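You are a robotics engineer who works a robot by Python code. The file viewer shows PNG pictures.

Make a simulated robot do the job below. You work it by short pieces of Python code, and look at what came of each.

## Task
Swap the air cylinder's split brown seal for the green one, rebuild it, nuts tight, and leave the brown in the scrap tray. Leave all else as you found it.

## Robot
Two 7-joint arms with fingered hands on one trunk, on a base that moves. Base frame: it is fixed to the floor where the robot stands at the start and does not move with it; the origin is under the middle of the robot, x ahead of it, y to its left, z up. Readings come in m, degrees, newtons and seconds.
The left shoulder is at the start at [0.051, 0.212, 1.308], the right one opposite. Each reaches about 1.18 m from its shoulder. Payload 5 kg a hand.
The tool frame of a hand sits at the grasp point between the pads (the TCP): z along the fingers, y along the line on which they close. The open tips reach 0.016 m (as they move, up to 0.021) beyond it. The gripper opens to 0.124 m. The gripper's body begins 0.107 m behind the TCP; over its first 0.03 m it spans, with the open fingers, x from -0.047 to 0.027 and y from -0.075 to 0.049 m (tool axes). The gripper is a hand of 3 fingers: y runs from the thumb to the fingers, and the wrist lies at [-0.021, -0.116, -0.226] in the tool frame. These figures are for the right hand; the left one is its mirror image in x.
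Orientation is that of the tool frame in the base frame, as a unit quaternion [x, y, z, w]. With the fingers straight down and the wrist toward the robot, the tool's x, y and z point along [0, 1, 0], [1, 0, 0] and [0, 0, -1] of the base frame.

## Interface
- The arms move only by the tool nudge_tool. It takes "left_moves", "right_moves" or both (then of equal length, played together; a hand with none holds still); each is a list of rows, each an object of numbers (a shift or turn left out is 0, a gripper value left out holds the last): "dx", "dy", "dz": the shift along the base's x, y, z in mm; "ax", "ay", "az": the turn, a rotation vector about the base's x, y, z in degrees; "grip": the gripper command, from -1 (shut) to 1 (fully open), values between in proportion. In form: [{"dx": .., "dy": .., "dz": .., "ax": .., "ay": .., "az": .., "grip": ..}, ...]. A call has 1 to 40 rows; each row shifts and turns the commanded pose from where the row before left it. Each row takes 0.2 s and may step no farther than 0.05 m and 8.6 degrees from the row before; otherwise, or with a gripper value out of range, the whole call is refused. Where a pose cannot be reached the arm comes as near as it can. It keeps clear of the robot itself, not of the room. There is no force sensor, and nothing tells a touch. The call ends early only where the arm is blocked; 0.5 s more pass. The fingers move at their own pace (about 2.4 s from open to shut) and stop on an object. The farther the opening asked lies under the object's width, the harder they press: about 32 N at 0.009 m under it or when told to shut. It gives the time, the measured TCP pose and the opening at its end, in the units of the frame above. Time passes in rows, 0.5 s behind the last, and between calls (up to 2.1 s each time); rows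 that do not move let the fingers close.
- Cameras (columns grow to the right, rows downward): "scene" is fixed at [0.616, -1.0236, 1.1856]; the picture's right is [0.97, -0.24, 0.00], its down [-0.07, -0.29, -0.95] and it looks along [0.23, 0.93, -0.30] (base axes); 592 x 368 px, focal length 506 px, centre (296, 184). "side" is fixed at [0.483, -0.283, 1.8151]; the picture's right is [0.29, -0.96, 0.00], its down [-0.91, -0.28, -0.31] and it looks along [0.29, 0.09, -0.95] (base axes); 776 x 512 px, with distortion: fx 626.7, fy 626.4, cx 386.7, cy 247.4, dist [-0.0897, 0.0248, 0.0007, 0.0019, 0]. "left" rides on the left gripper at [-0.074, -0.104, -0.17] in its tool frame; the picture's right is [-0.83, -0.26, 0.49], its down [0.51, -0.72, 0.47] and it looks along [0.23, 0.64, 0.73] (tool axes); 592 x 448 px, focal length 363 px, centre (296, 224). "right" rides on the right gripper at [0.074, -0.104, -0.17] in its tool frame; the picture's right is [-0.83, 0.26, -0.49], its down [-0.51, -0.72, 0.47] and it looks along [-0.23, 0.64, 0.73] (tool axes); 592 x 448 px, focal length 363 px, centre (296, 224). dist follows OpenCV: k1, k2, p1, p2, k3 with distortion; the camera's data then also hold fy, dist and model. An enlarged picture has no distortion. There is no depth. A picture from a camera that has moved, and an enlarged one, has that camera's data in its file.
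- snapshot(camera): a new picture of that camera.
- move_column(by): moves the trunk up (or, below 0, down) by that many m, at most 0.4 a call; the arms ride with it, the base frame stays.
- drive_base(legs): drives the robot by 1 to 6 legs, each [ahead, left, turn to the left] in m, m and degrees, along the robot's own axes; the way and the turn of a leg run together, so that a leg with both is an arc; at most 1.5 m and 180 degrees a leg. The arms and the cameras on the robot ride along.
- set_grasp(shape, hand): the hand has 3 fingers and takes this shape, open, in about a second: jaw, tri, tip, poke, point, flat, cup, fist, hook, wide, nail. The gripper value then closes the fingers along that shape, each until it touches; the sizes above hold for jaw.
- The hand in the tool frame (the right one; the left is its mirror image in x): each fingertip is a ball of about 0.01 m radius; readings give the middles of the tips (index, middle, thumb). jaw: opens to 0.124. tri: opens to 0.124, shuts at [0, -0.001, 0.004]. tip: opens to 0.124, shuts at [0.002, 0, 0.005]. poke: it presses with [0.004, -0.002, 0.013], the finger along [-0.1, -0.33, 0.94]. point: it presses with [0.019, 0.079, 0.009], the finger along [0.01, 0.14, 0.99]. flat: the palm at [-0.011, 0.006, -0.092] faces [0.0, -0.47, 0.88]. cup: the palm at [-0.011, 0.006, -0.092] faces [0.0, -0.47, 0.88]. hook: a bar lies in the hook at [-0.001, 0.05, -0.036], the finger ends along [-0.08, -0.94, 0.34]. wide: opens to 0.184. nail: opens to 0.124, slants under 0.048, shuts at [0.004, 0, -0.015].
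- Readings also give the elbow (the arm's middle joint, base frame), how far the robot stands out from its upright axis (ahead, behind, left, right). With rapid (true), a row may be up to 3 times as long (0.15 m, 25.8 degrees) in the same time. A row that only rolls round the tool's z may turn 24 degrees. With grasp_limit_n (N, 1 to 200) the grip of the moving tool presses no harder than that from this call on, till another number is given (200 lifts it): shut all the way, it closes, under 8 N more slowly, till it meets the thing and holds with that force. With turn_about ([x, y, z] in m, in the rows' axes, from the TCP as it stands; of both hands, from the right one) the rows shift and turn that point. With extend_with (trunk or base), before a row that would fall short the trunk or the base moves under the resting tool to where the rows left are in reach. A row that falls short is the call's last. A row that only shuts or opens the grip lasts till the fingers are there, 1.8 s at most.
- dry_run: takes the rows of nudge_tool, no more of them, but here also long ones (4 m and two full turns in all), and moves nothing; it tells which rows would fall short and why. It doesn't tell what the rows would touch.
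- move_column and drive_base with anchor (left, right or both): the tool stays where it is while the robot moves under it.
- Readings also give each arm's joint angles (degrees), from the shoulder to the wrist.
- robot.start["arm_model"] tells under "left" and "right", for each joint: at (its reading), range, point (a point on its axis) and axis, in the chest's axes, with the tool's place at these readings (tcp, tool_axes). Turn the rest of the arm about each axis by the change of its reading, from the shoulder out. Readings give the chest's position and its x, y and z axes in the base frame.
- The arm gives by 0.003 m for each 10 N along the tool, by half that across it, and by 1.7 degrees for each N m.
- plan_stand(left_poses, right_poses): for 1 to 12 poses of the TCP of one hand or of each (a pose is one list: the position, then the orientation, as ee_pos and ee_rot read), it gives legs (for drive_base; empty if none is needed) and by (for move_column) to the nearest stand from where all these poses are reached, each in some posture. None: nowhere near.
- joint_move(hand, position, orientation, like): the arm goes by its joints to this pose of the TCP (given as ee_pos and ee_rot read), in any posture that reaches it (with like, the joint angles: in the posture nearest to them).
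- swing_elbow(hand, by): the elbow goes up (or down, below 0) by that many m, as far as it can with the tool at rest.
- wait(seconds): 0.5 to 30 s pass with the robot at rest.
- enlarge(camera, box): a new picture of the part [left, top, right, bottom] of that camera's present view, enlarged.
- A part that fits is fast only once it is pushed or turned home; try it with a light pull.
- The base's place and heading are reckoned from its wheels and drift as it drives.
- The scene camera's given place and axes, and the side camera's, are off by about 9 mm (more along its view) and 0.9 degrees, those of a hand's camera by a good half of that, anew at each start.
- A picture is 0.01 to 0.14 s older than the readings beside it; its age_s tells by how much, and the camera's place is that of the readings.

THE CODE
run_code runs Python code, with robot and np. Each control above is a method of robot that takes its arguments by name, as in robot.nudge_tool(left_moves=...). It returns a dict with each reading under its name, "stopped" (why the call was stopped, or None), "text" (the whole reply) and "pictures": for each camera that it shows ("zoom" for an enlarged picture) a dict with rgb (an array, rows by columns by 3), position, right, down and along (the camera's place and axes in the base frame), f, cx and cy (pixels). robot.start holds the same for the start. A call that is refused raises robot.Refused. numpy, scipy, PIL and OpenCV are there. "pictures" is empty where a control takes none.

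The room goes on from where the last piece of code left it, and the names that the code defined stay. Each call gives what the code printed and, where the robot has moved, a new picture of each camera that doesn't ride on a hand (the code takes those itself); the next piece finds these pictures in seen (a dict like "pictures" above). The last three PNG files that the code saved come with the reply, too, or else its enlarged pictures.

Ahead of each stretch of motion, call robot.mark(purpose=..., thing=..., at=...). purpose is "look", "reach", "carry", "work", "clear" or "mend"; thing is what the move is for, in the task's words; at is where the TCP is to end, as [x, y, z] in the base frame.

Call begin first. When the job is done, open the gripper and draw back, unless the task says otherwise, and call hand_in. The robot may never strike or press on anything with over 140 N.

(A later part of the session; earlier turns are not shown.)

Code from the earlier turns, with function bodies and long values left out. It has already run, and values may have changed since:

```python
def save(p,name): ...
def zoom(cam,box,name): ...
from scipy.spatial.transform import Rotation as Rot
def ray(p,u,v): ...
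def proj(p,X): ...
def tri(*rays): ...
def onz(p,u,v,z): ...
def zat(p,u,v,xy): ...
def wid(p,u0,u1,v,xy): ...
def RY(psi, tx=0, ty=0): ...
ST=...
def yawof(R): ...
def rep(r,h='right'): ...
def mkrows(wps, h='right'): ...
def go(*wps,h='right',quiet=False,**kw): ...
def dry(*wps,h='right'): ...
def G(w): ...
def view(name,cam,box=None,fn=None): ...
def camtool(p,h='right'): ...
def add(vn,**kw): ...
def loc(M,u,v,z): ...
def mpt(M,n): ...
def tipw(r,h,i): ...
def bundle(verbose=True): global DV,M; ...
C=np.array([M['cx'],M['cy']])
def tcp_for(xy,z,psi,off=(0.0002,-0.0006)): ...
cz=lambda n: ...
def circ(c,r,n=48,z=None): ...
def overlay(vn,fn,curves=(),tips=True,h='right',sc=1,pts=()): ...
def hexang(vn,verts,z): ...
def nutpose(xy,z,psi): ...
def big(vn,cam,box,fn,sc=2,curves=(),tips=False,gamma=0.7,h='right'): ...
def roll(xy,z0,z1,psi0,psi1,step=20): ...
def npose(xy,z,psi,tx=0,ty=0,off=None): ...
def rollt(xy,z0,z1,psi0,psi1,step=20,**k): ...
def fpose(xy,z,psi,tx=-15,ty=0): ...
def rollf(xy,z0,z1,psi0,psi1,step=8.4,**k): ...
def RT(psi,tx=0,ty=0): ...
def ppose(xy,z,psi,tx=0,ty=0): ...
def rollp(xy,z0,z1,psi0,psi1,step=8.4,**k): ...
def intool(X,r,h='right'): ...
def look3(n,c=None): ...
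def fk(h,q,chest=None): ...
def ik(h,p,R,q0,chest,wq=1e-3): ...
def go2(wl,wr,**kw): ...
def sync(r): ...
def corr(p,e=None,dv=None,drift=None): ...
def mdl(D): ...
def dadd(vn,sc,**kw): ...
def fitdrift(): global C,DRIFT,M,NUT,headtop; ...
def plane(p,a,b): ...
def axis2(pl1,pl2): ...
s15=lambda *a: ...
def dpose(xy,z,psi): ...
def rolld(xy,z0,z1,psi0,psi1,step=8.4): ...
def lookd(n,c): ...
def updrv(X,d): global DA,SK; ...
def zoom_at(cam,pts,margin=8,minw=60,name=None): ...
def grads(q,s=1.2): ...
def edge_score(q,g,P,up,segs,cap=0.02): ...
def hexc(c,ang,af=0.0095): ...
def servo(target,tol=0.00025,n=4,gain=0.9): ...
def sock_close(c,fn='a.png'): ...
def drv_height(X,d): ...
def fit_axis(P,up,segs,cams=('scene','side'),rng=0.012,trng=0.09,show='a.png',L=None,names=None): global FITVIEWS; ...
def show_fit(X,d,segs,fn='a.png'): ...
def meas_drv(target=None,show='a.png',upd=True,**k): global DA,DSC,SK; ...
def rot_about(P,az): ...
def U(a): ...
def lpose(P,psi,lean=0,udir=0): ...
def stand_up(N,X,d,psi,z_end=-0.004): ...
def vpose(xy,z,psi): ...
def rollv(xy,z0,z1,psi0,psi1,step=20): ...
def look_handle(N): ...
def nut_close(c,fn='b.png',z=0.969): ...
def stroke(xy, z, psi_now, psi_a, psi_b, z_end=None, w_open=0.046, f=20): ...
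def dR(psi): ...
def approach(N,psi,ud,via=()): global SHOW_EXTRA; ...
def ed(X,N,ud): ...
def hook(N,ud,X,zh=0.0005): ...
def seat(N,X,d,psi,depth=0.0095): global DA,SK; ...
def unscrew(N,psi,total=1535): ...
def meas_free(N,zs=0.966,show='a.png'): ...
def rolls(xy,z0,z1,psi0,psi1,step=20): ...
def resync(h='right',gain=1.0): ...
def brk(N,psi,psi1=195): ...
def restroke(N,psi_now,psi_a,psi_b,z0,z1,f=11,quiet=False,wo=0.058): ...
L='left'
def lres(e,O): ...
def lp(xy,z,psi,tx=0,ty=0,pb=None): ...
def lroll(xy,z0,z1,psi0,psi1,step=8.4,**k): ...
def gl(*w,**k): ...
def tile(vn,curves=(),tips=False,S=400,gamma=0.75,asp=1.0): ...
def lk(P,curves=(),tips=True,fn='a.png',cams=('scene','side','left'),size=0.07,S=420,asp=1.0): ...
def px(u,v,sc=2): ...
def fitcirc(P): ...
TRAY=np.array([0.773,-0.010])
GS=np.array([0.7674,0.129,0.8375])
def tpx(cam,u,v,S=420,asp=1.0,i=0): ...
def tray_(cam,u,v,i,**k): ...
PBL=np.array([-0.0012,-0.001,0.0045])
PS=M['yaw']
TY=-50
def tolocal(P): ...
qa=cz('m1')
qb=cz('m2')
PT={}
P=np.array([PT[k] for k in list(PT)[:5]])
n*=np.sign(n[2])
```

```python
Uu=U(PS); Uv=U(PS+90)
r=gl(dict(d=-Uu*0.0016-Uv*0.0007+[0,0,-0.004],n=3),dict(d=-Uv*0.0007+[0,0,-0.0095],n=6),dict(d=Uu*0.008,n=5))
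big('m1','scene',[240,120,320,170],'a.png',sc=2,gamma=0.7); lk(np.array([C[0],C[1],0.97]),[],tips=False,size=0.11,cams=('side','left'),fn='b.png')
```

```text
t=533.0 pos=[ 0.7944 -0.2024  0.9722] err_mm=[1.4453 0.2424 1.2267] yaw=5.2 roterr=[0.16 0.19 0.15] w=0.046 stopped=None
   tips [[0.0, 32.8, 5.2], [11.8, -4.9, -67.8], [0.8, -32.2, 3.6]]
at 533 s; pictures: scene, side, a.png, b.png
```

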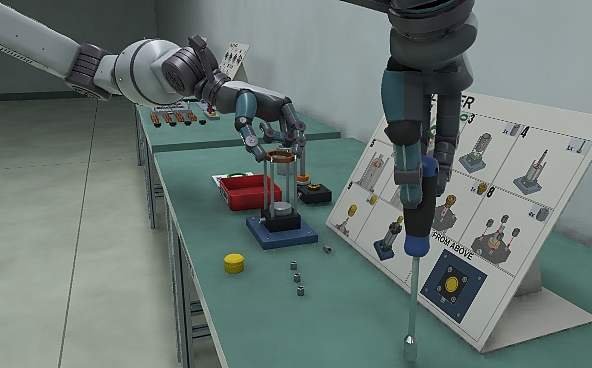

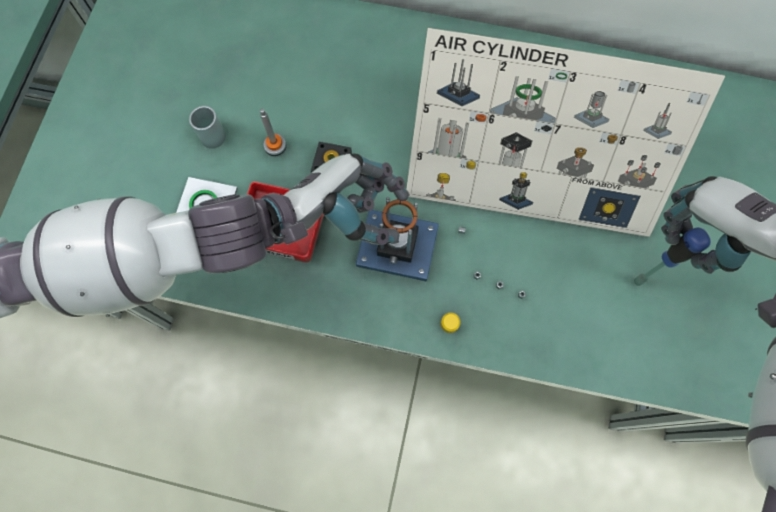

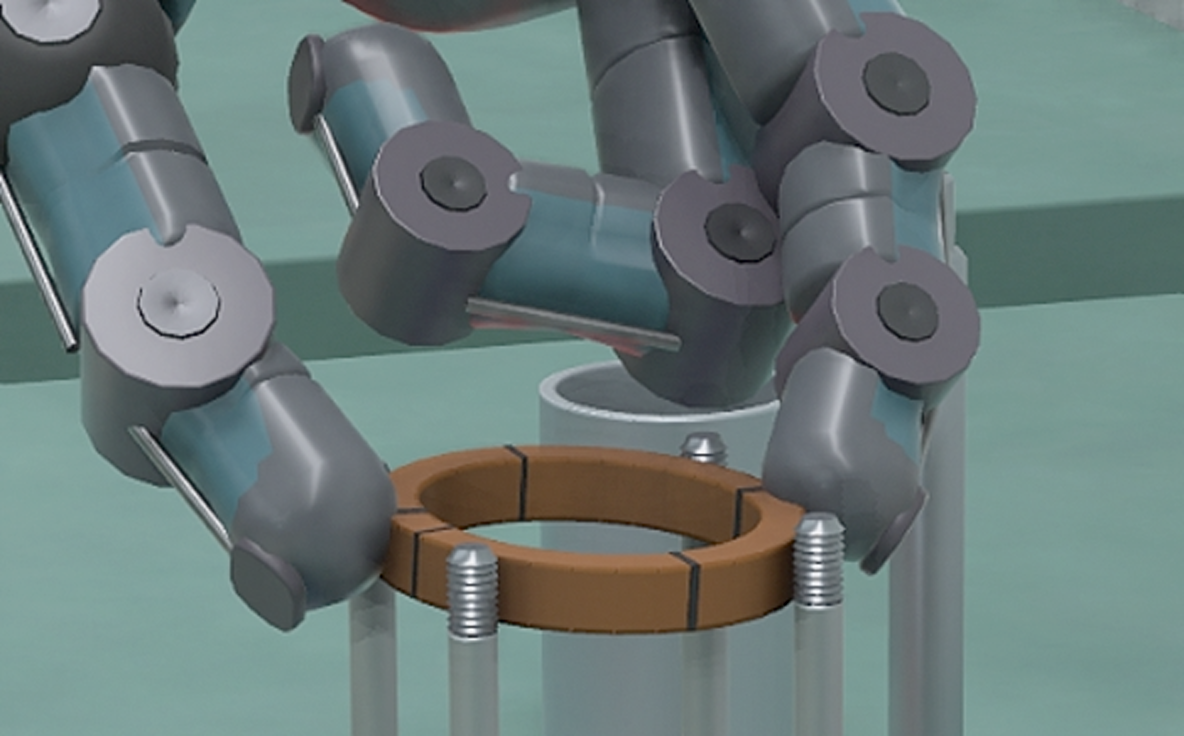

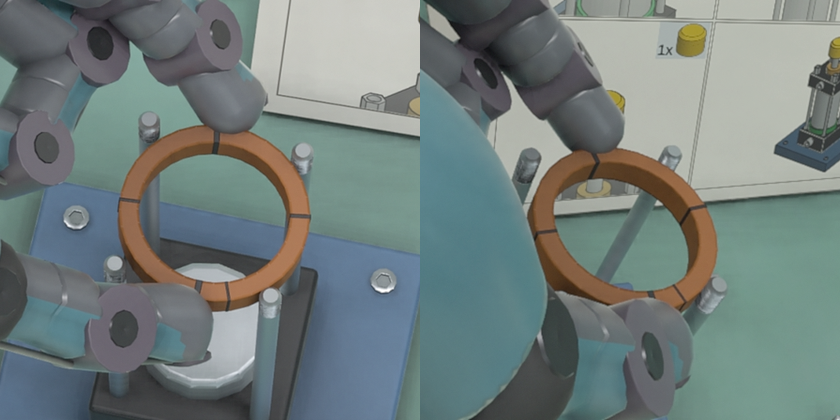

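```python
qa=cz('m1')
for nm,a,b in [('right out',(694,566),(310,216)),('left out',(506,447),(119,201)),('front2',(416,535),(229,305))]:
    X,e=tri(ray(qa,*px(*a)),tray_('side',*b,0)); print(nm,(tolocal(X)*1000).round(1),e)
print(tolocal(onz(cz('k_side'),*tpx('side',214.5,214.5),0.972))*1000)
```

```text
right out [  4.  -26.4 968.7] [0.1, 0.1]
left out [ -3.4  23.6 971.8] [0.2, 0.2]
front2 [-25.  -10.8 970.8] [0.5, 0.5]
[ -2.0422  -1.8499 972.    ]
at 533 s; pictures: none, as the robot has not moved
```

```python
robot.mark(purpose='carry',thing='brown seal',at=lp(TRAY,0.845,PS,0,TY)['p'].tolist())
r=gl(dict(d=Uu*0.0015+Uv*0.0012,g=-1,n=2),dict(d=[0,0,0.009],n=3),dict(d=[0,0,0.014],n=2))
lk(np.array([C[0],C[1],0.985]),[],tips=False,size=0.11)
```

```text
t=535.0 pos=[ 0.7958 -0.2011  0.9932] err_mm=[ 1.4567  0.2151 -0.7733] yaw=5.2 roterr=[0.16 0.19 0.15] w=0.0458 stopped=None
   tips [[0.0, 32.8, 5.2], [12.8, -3.1, -70.8], [0.6, -33.3, 3.3]]
at 535 s; pictures: scene, side, a.png
```

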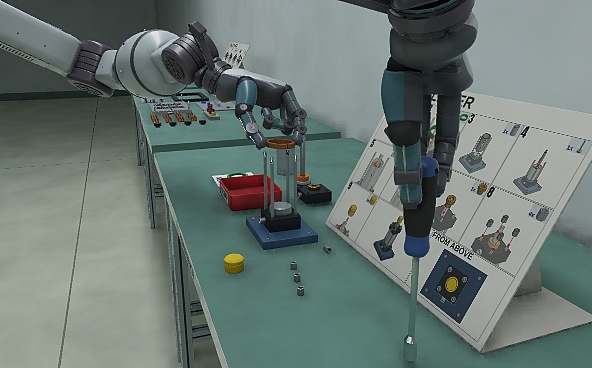

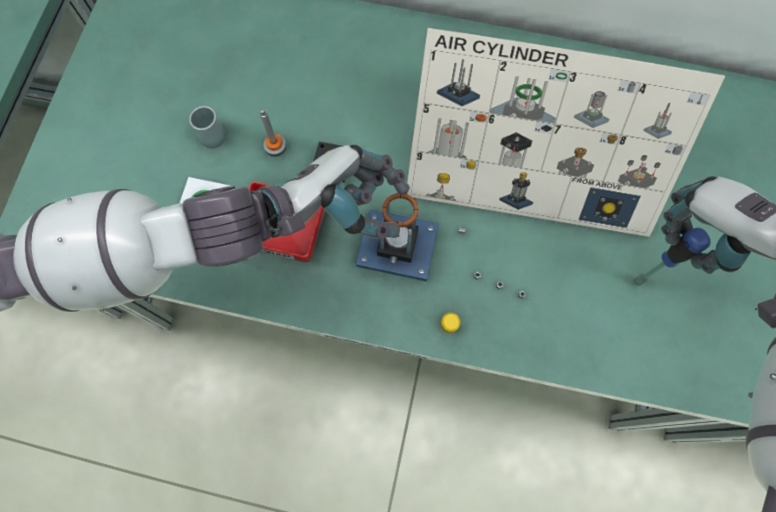

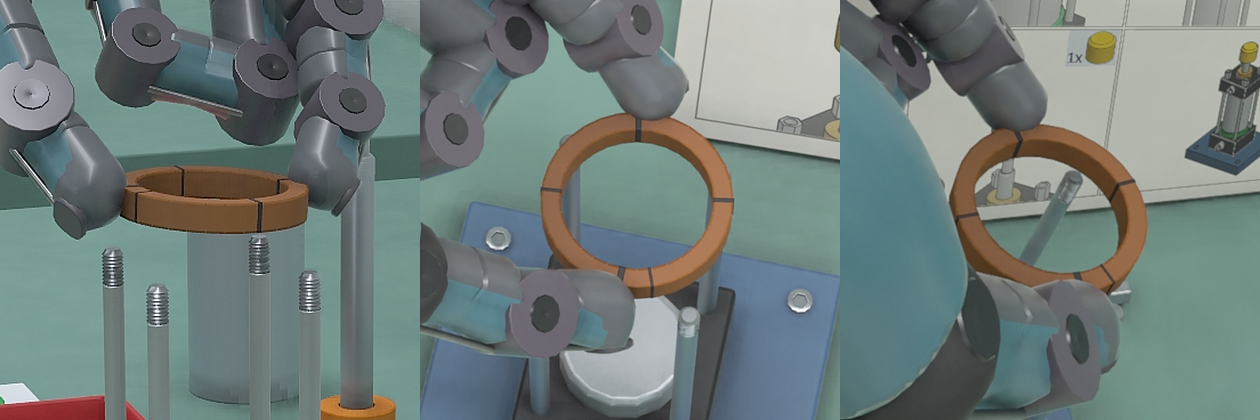

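```python
r=gl(dict(**lp([0.792,-0.15],0.992,0,0,-46)),dict(**lp(TRAY+[0.002,-0.02],0.92,-34,0,-26),v=30),dict(**lp(TRAY+[0.002,-0.002],0.875,-40,0,-22),n=2),dict(**lp(TRAY+[0.002,-0.002],0.8465,-40,0,-22),n=3))
lk(np.r_[TRAY,0.85],[],tips=False,size=0.17)
```

```text
t=537.7 pos=[ 0.7787 -0.0118  0.8494] err_mm=[ 1.1352 -1.3009 -0.8228] yaw=-39.8 roterr=[0.25 0.02 0.23] w=0.0432 stopped=None
   tips [[0.0, 32.8, 5.2], [12.8, -3.1, -70.8], [-0.3, -32.1, 4.7]]
at 538 s; pictures: scene, side, a.png
```

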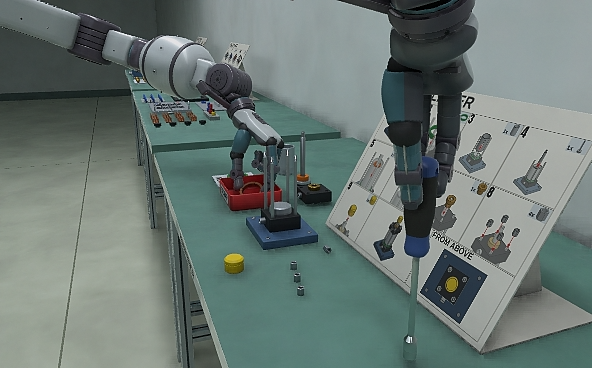

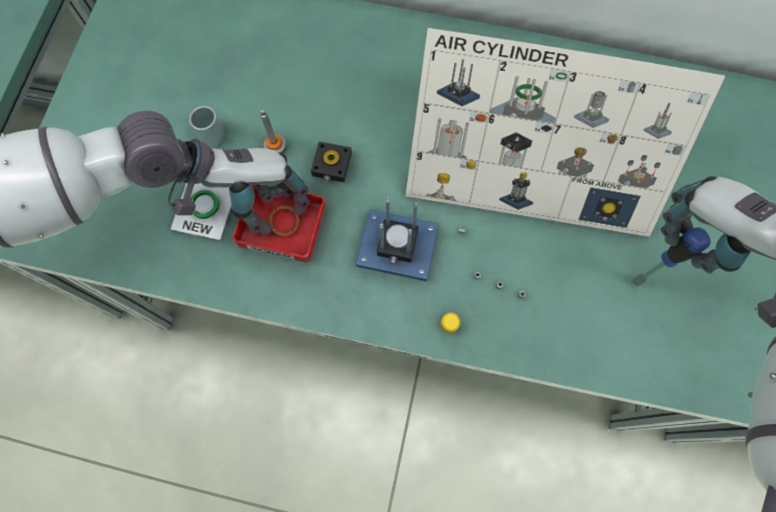

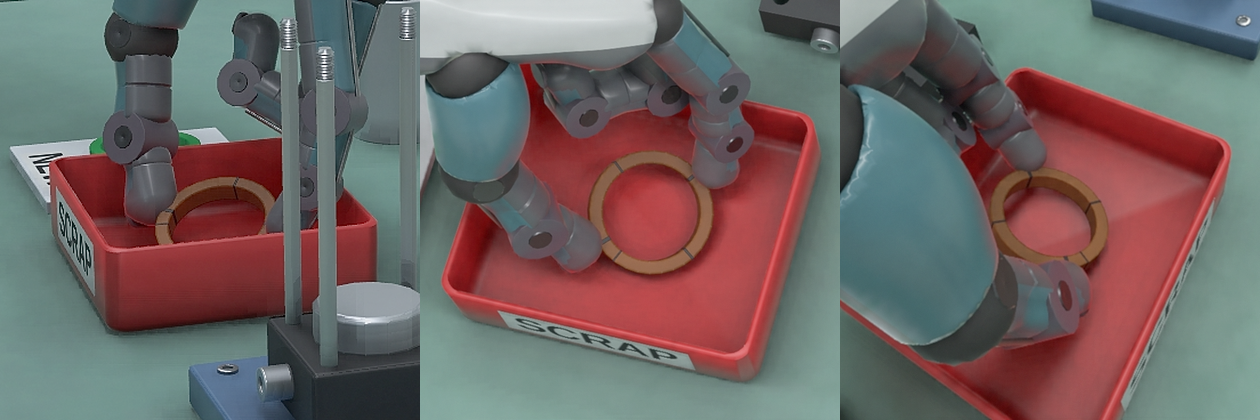

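```python
RG=Rot.from_rotvec(Uv*3,degrees=True)*RT(PS,0,-62)
PBG=np.array([-0.0005,-0.001,0.0045])
def gp(xy,z,R=None): 
    R=RG if R is None else R; return dict(p=np.r_[xy[:2],z]-R.apply(PBG),R=R)
dry(dict(d=[0,0,0.05]),gp(GS,0.88),gp(GS,0.8385),gp(GS,0.90),gp(C,0.995),gp(C,0.873),h=L)
```

```text
every row is in reach
left fingertips at the last pose, as now bent (base frame): [[0.831, -0.204, 0.871], [0.79, -0.134, 0.897], [0.766, -0.209, 0.875]]
at 538 s; pictures: scene, side
```

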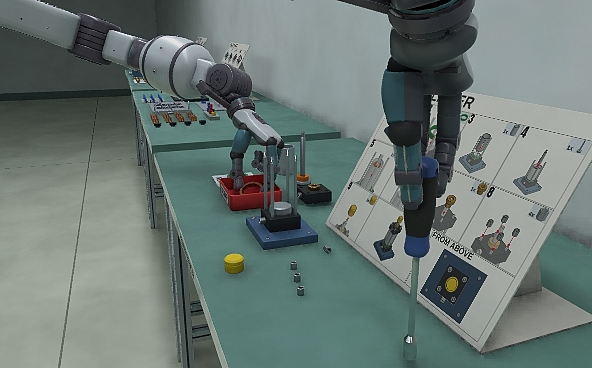

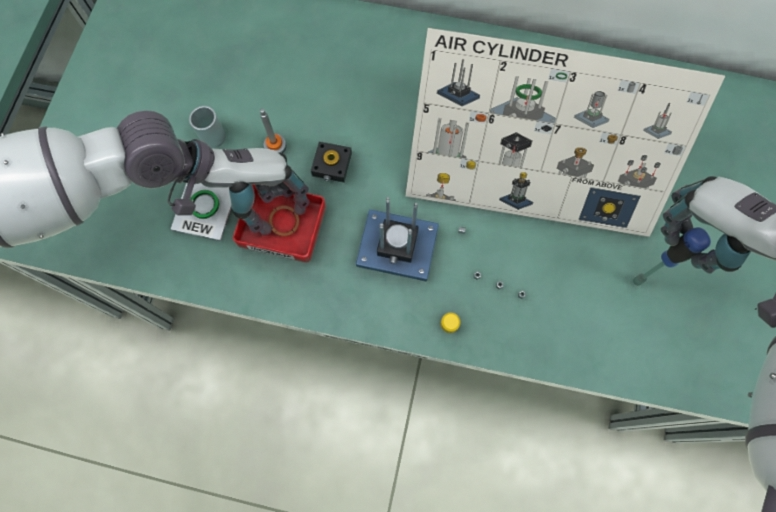

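```python
robot.mark(purpose='clear',thing='brown seal',at=(ST[L]['p']+[0,0,0.045]).tolist())
r=gl(dict(d=[0,0,-0.002]),dict(g=G(0.058)),quiet=True)
robot.mark(purpose='reach',thing='green seal',at=gp(GS,0.839)['p'].tolist())
r=gl(dict(d=[0,0,0.046],n=2),dict(**gp(GS+[0,-0.01,0],0.885),g=G(0.062)),dict(**gp(GS,0.855),n=2),dict(**gp(GS,0.8425),n=2))
lk(GS,[circ(GS,0.0253),np.array([GS-Uu*0.05,GS+Uu*0.05])],tips=True,size=0.115)
```

```text
t=542.7 pos=[0.7685 0.1337 0.8429] err_mm=[ 0.3882  0.4128 -1.2165] yaw=5.1 roterr=[-0.04 -0.02  0.07] w=0.0617 stopped=None
   tips [[0.3, 40.9, 4.8], [12.9, -3.8, -56.7], [-0.2, -42.2, 4.4]]
at 543 s; pictures: scene, side, a.png
```

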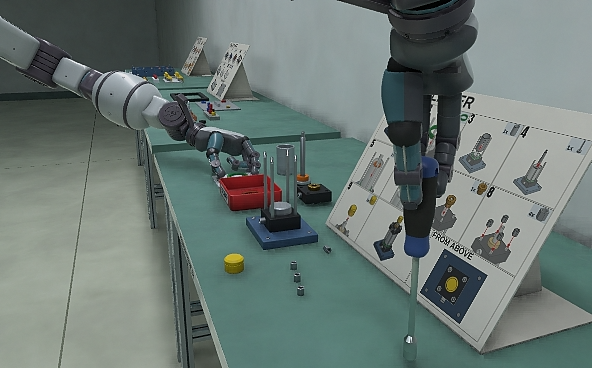

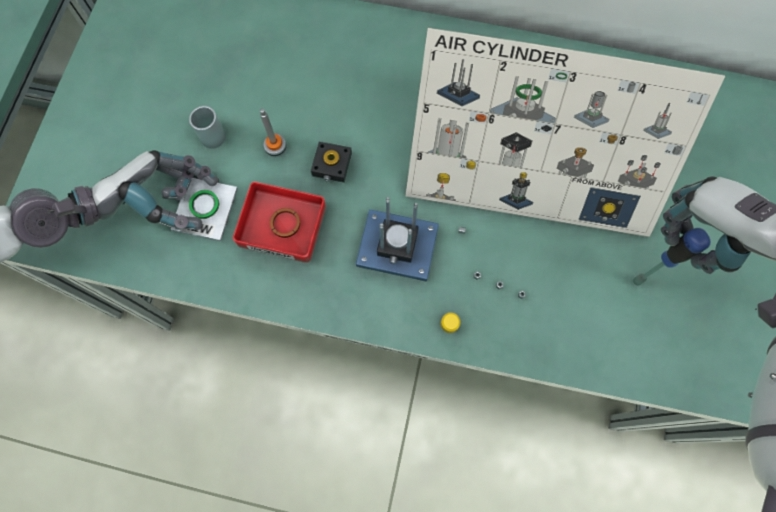

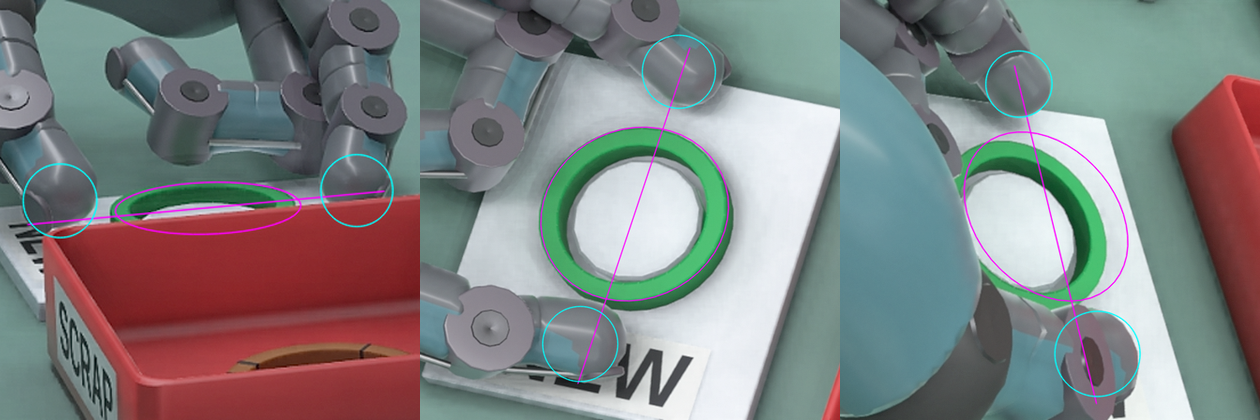

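```python
big('g1','scene',[200,145,270,189],'a.png',sc=2,gamma=0.75); big('g2','side',[155,155,255,238],'b.png',sc=2,gamma=0.85)
```

```text
at 543 s; pictures: a.png, b.png
```

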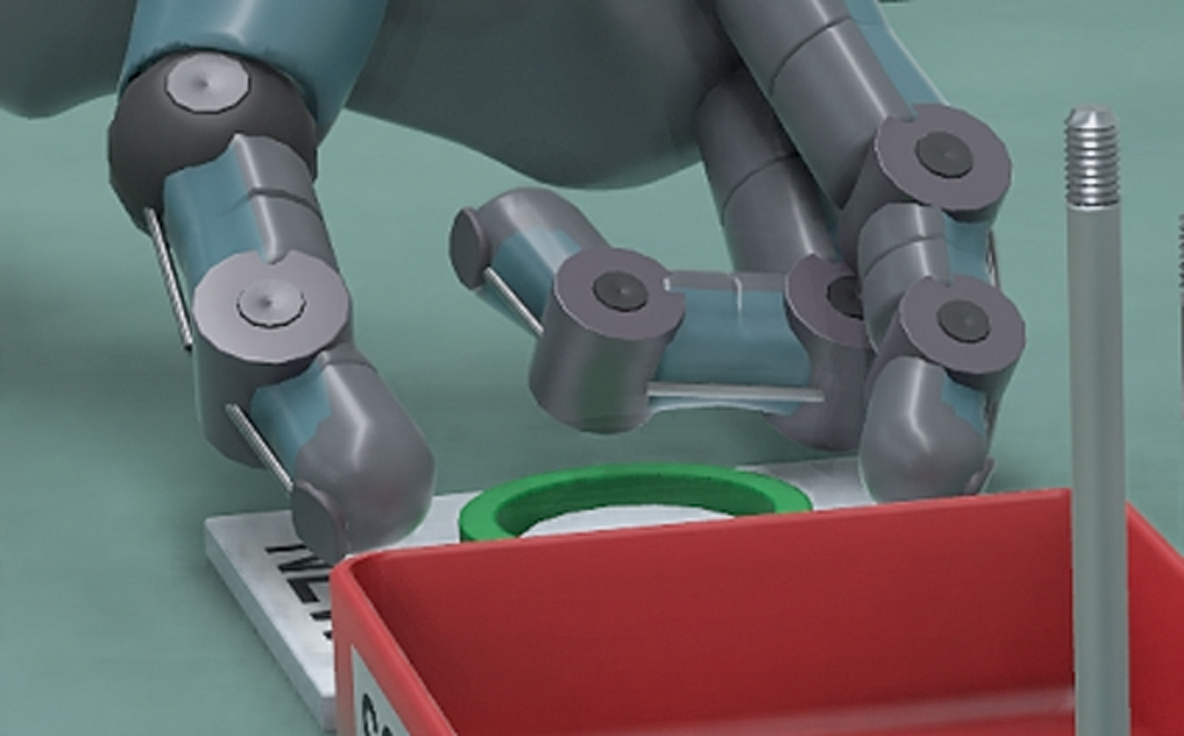

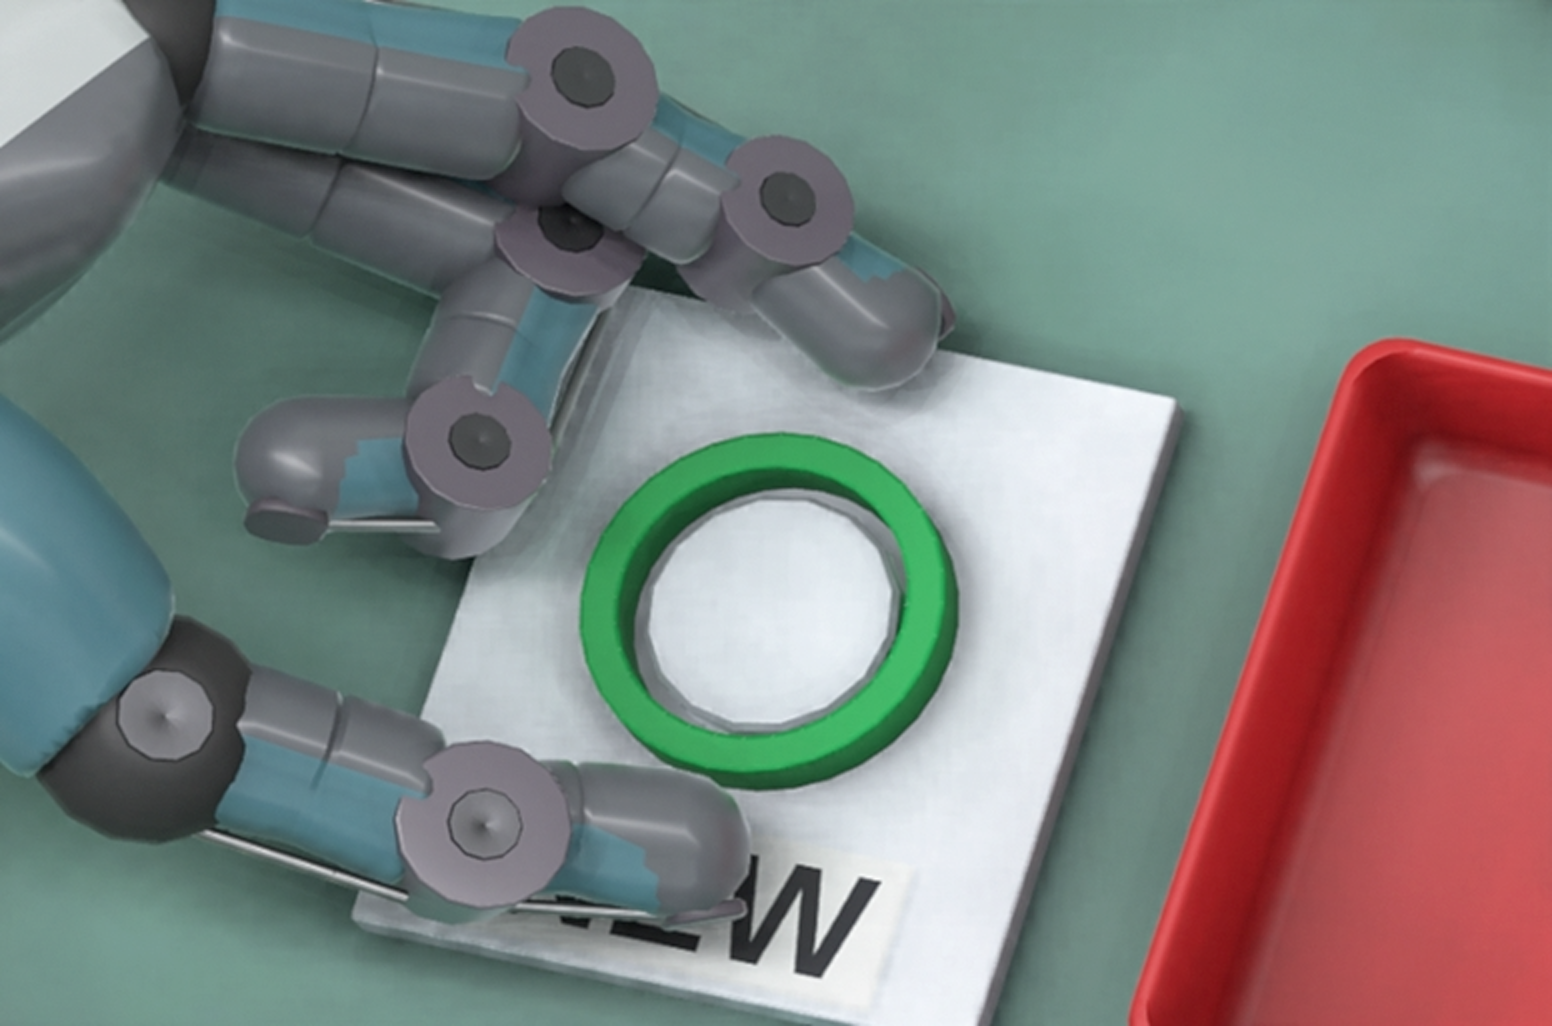

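```python
qa=cz('g1'); qb=cz('g2'); PT={}
for nm,a,b in [('ring c',(636,513),(765,601)),('thumb',(363,478),(677,842)),('index',(922,452),(877,326)),('card FL',(206,518),(354,906)),('thIP',(270,303),(487,826)),('ixDIP',(963,321),(788,198)),('midDIP',(620,291),(479,441))]:
    X,e=tri(ray(qa,*px(*a)),ray(qb,*px(*b))); PT[nm]=X; d=X-PT['ring c']; print(nm,X,(np.array([d@Uu,d@Uv,d[2]])*1000).round(1),e,(ST[L]['R'].inv().apply(X-ST[L]['p'])*1000).round(1))
```

```text
ring c [0.7664 0.1289 0.8379] [0. 0. 0.] [0.6, 0.6] [ 3.6 -1.7  6.7]
thumb [0.7273 0.1225 0.8477] [-39.6  -2.9   9.8] [0.7, 0.7] [ -4.6 -41.8   5.6]
index [0.8076 0.1271 0.8446] [40.8 -5.4  6.7] [0.4, 0.4] [-6.7 38.7  7.3]
card FL [0.7092 0.1689 0.8299] [-53.5  44.9  -8. ] [1.3, 1.3] [ 34.2 -54.8 -27.9]
thIP [0.7165 0.1381 0.8699] [-48.9  13.5  32. ] [0.5, 0.5] [-15.9 -52.3 -19.1]
ixDIP [0.8163 0.1394 0.8605] [50.5  6.  22.6] [0.6, 0.6] [-15.8  47.6 -10.5]
midDIP [0.7698 0.1653 0.8612] [ 6.6 35.9 23.3] [0.5, 0.5] [ -0.4   3.6 -36.1]
at 543 s; pictures: none, as the robot has not moved
```

```python
r=gl(dict(d=Uv*0.0036-Uu*0.0003+[0,0,-0.003]),dict(d=[0,0,-0.0033],n=2),dict(g=-1),grasp_limit_n=5)
big('g1','scene',[200,145,270,189],'a.png',sc=2,gamma=0.75); lk(GS,[],tips=False,size=0.10,cams=('side','left'),fn='b.png',S=500)
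```

```text
t=548.5 pos=[0.7674 0.1359 0.8396] err_mm=[-0.0963 -0.9469  1.7835] yaw=5.0 roterr=[-0.11 -0.18 -0.02] w=0.0556 stopped=None
   tips [[-0.6, 42.2, 5.2], [13.8, -2.9, -69.3], [0.0, -31.4, 3.7]]
at 550 s; pictures: scene, side, a.png, b.png
```

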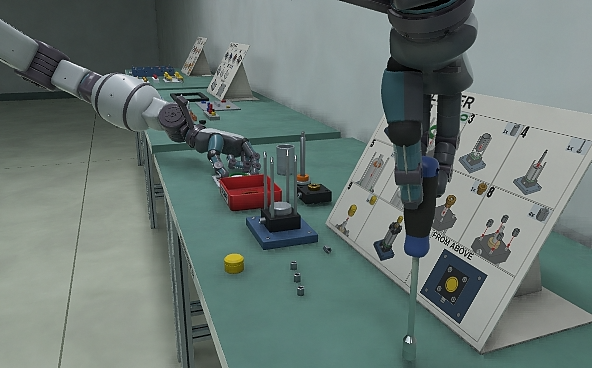

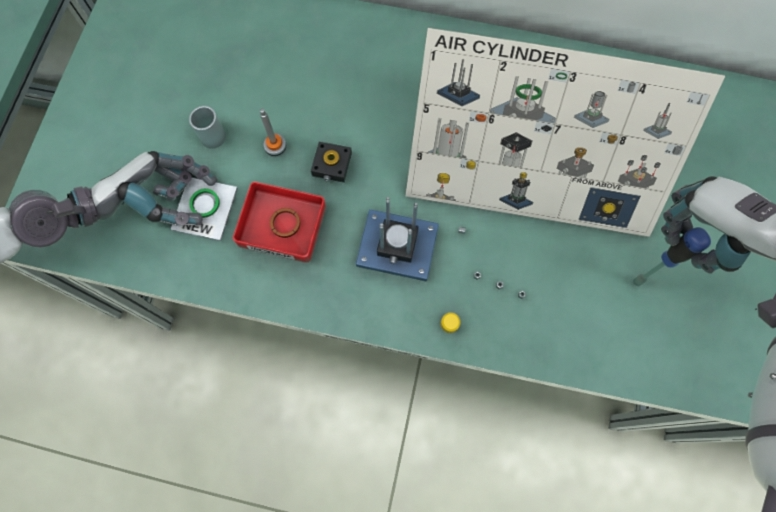

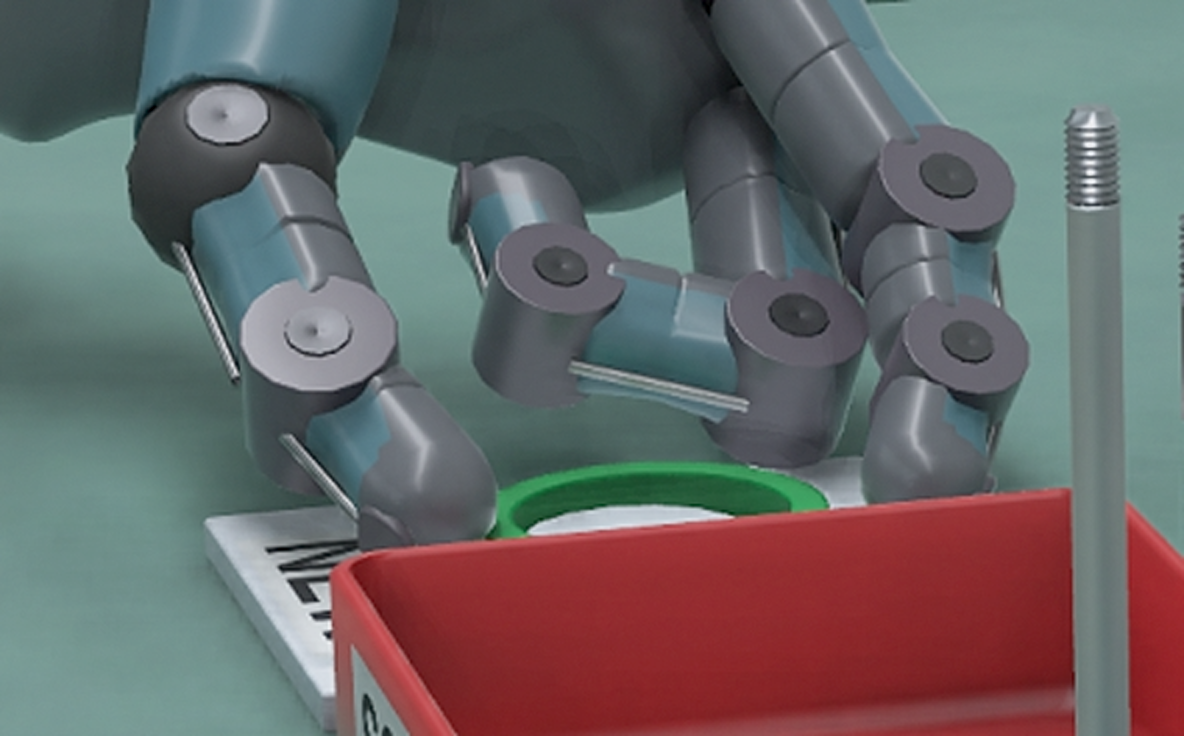

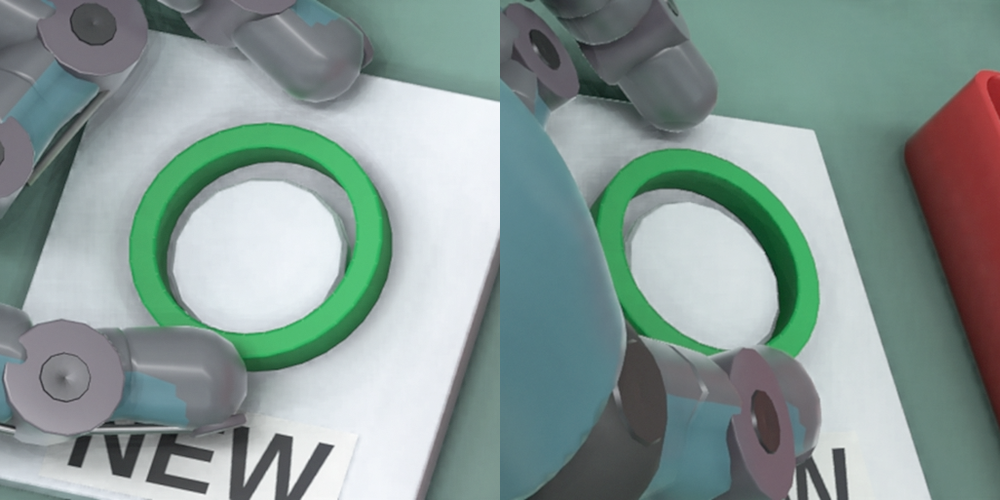

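```python
r=gl(dict(d=Uu*0.0015+[0,0,0.002],n=2),dict(n=3))
big('g1','scene',[200,145,270,189],'a.png',sc=2,gamma=0.75); lk(GS,[],tips=False,size=0.10,cams=('side','left'),fn='b.png',S=500)
```

```text
t=553.3 pos=[0.7695 0.1362 0.8398] err_mm=[ 0.5095 -0.7788 -0.0165] yaw=4.9 roterr=[-0.05  0.03 -0.15] w=0.0539 stopped=None
   tips [[-0.6, 40.1, 5.3], [13.8, -2.9, -69.3], [-0.5, -32.1, 3.4]]
at 555 s; pictures: scene, side, a.png, b.png
```

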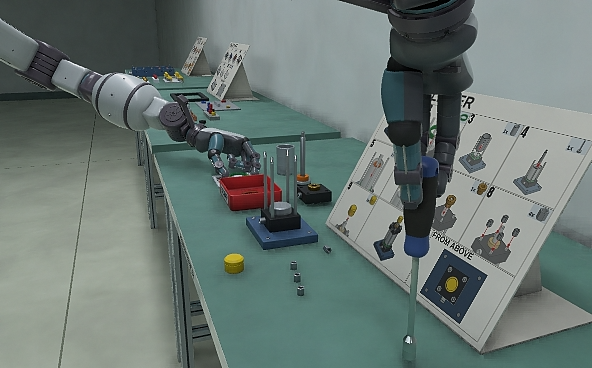

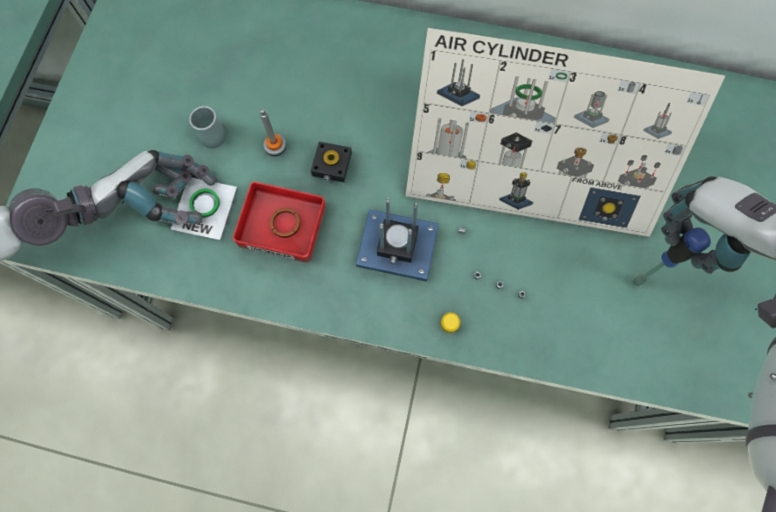

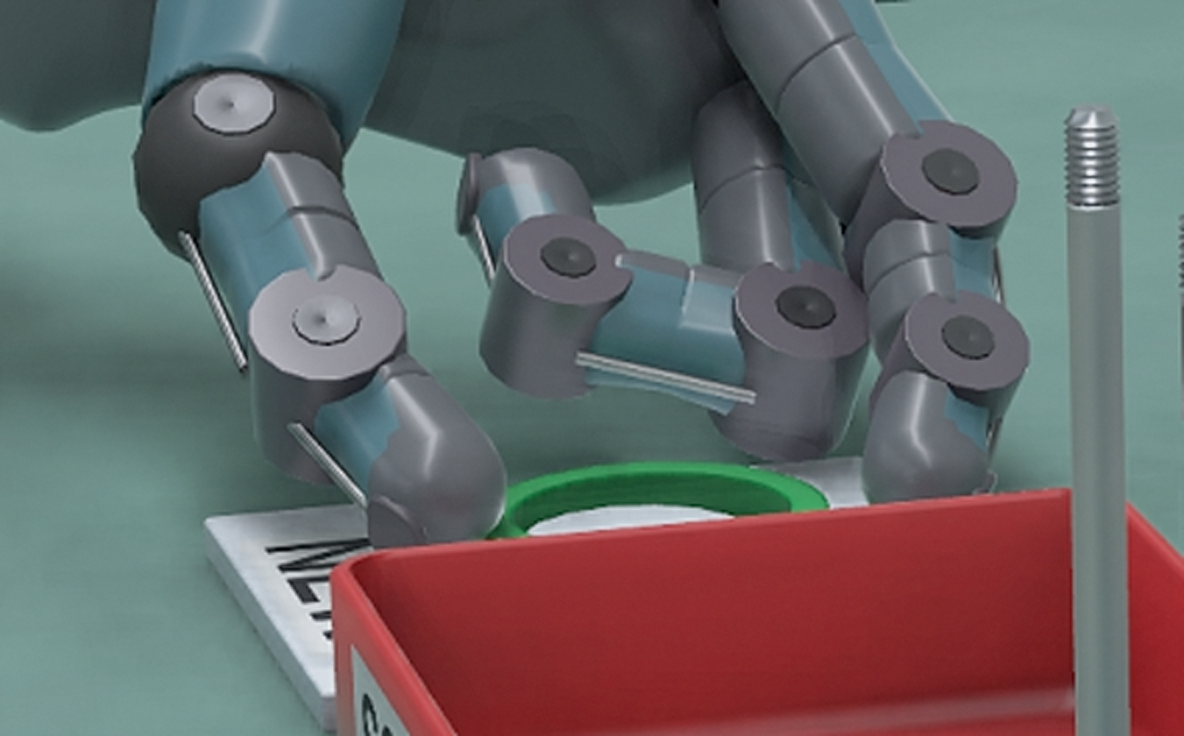

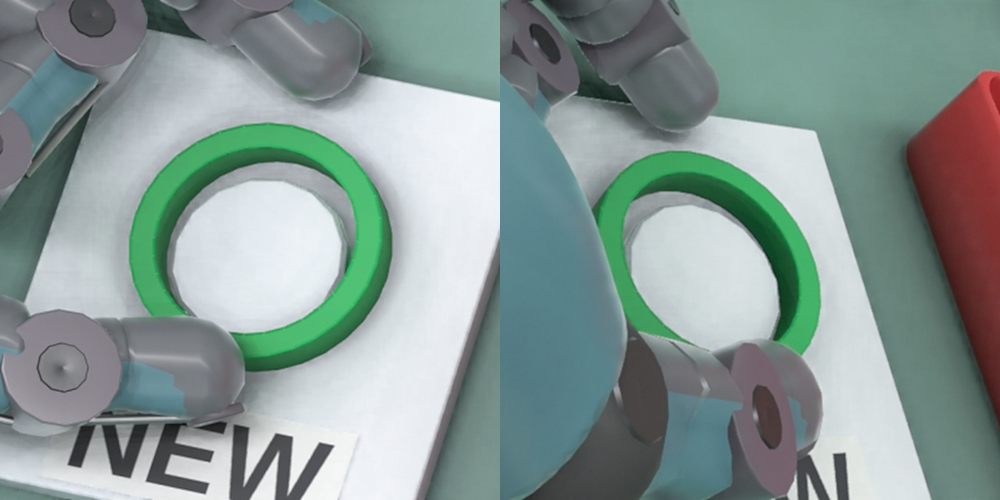

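```python
robot.mark(purpose='mend',thing='green seal',at=ST[L]['p'].tolist())
RG=Rot.from_rotvec(Uv*0.9,degrees=True)*RT(PS,0,-62)
cb=ST[L]['p']+ST[L]['R'].apply(PBG)+Uu*0.0008+Uv*(-0.0008)+[0,0,0.0003]
r=gl(dict(g=G(0.060)),dict(**gp(cb,cb[2]),n=2),dict(g=-1),grasp_limit_n=5)
big('g1','scene',[200,145,270,189],'a.png',sc=2,gamma=0.75); lk(GS,[],tips=False,size=0.10,cams=('side','left'),fn='b.png',S=500)
```

```text
t=558.5 pos=[0.772  0.1374 0.8406] err_mm=[2.202  1.153  0.4448] yaw=4.9 roterr=[ 0.01  0.17 -0.11] w=0.0413 stopped=None
   tips [[-0.6, 26.6, 4.7], [12.2, -4.5, -60.0], [-0.5, -35.8, 4.2]]
at 558 s; pictures: scene, side, a.png, b.png
```

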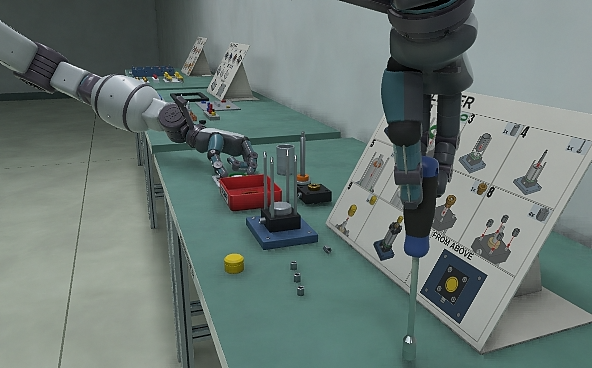

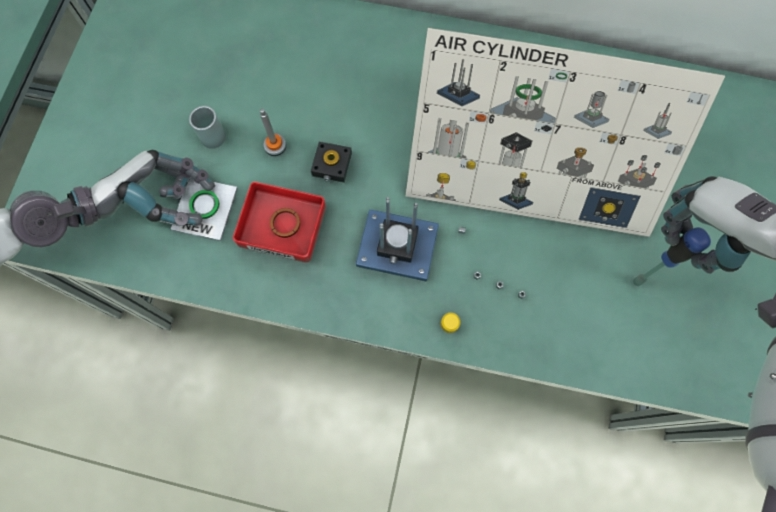

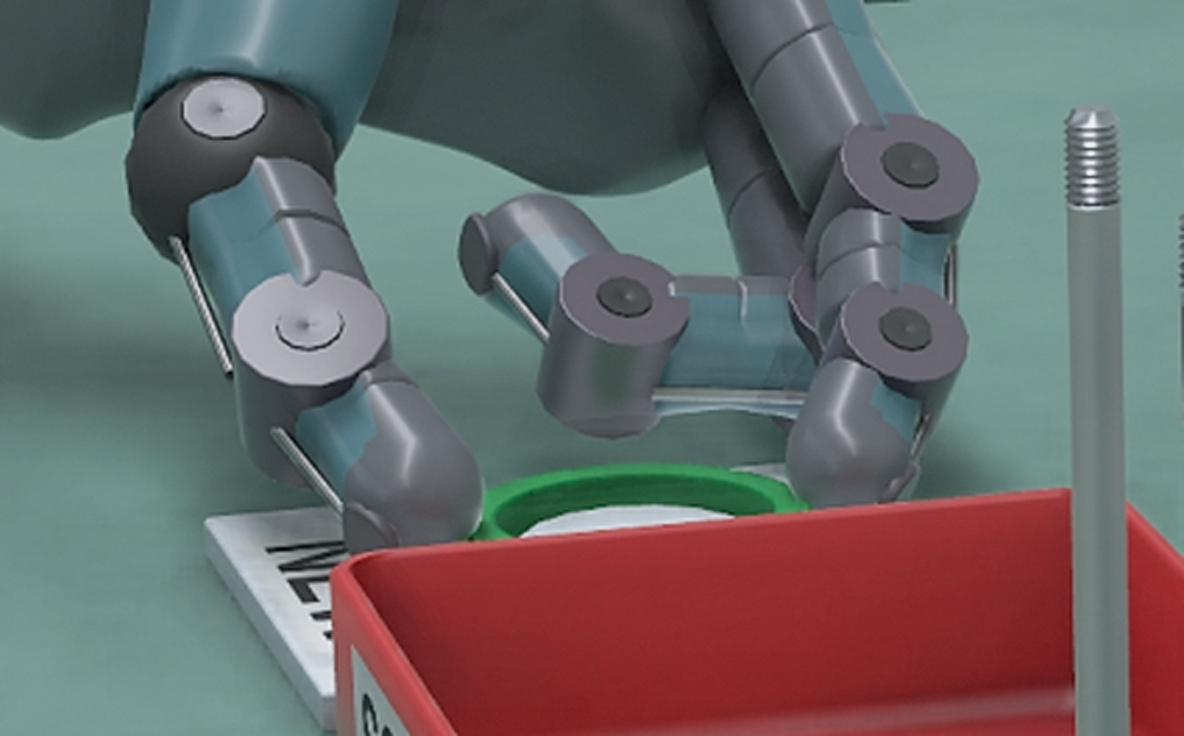

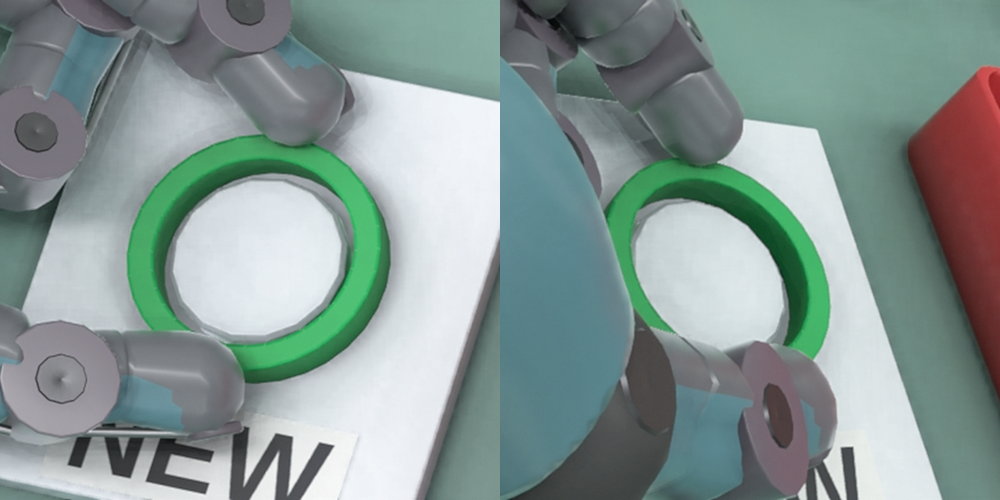

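```python
robot.mark(purpose='carry',thing='green seal',at=gp(C,0.875)['p'].tolist())
r=gl(dict(d=[0,0,0.002],n=2),dict(d=[0,0,0.028],n=4))
big('g1','scene',[200,135,270,179],'a.png',sc=2,gamma=0.75); lk(GS+[0,0,0.03],[],tips=False,size=0.10,cams=('side','left'),fn='b.png',S=500)
```

```text
t=560.3 pos=[0.77   0.1356 0.869 ] err_mm=[ 0.202  -0.647  -1.1552] yaw=4.9 roterr=[ 0.01  0.17 -0.11] w=0.0154 stopped=None
   tips [[-3.5, 15.2, 4.8], [13.0, -4.8, -56.2], [-0.2, -21.8, 4.5]]
at 561 s; pictures: scene, side, a.png, b.png
```

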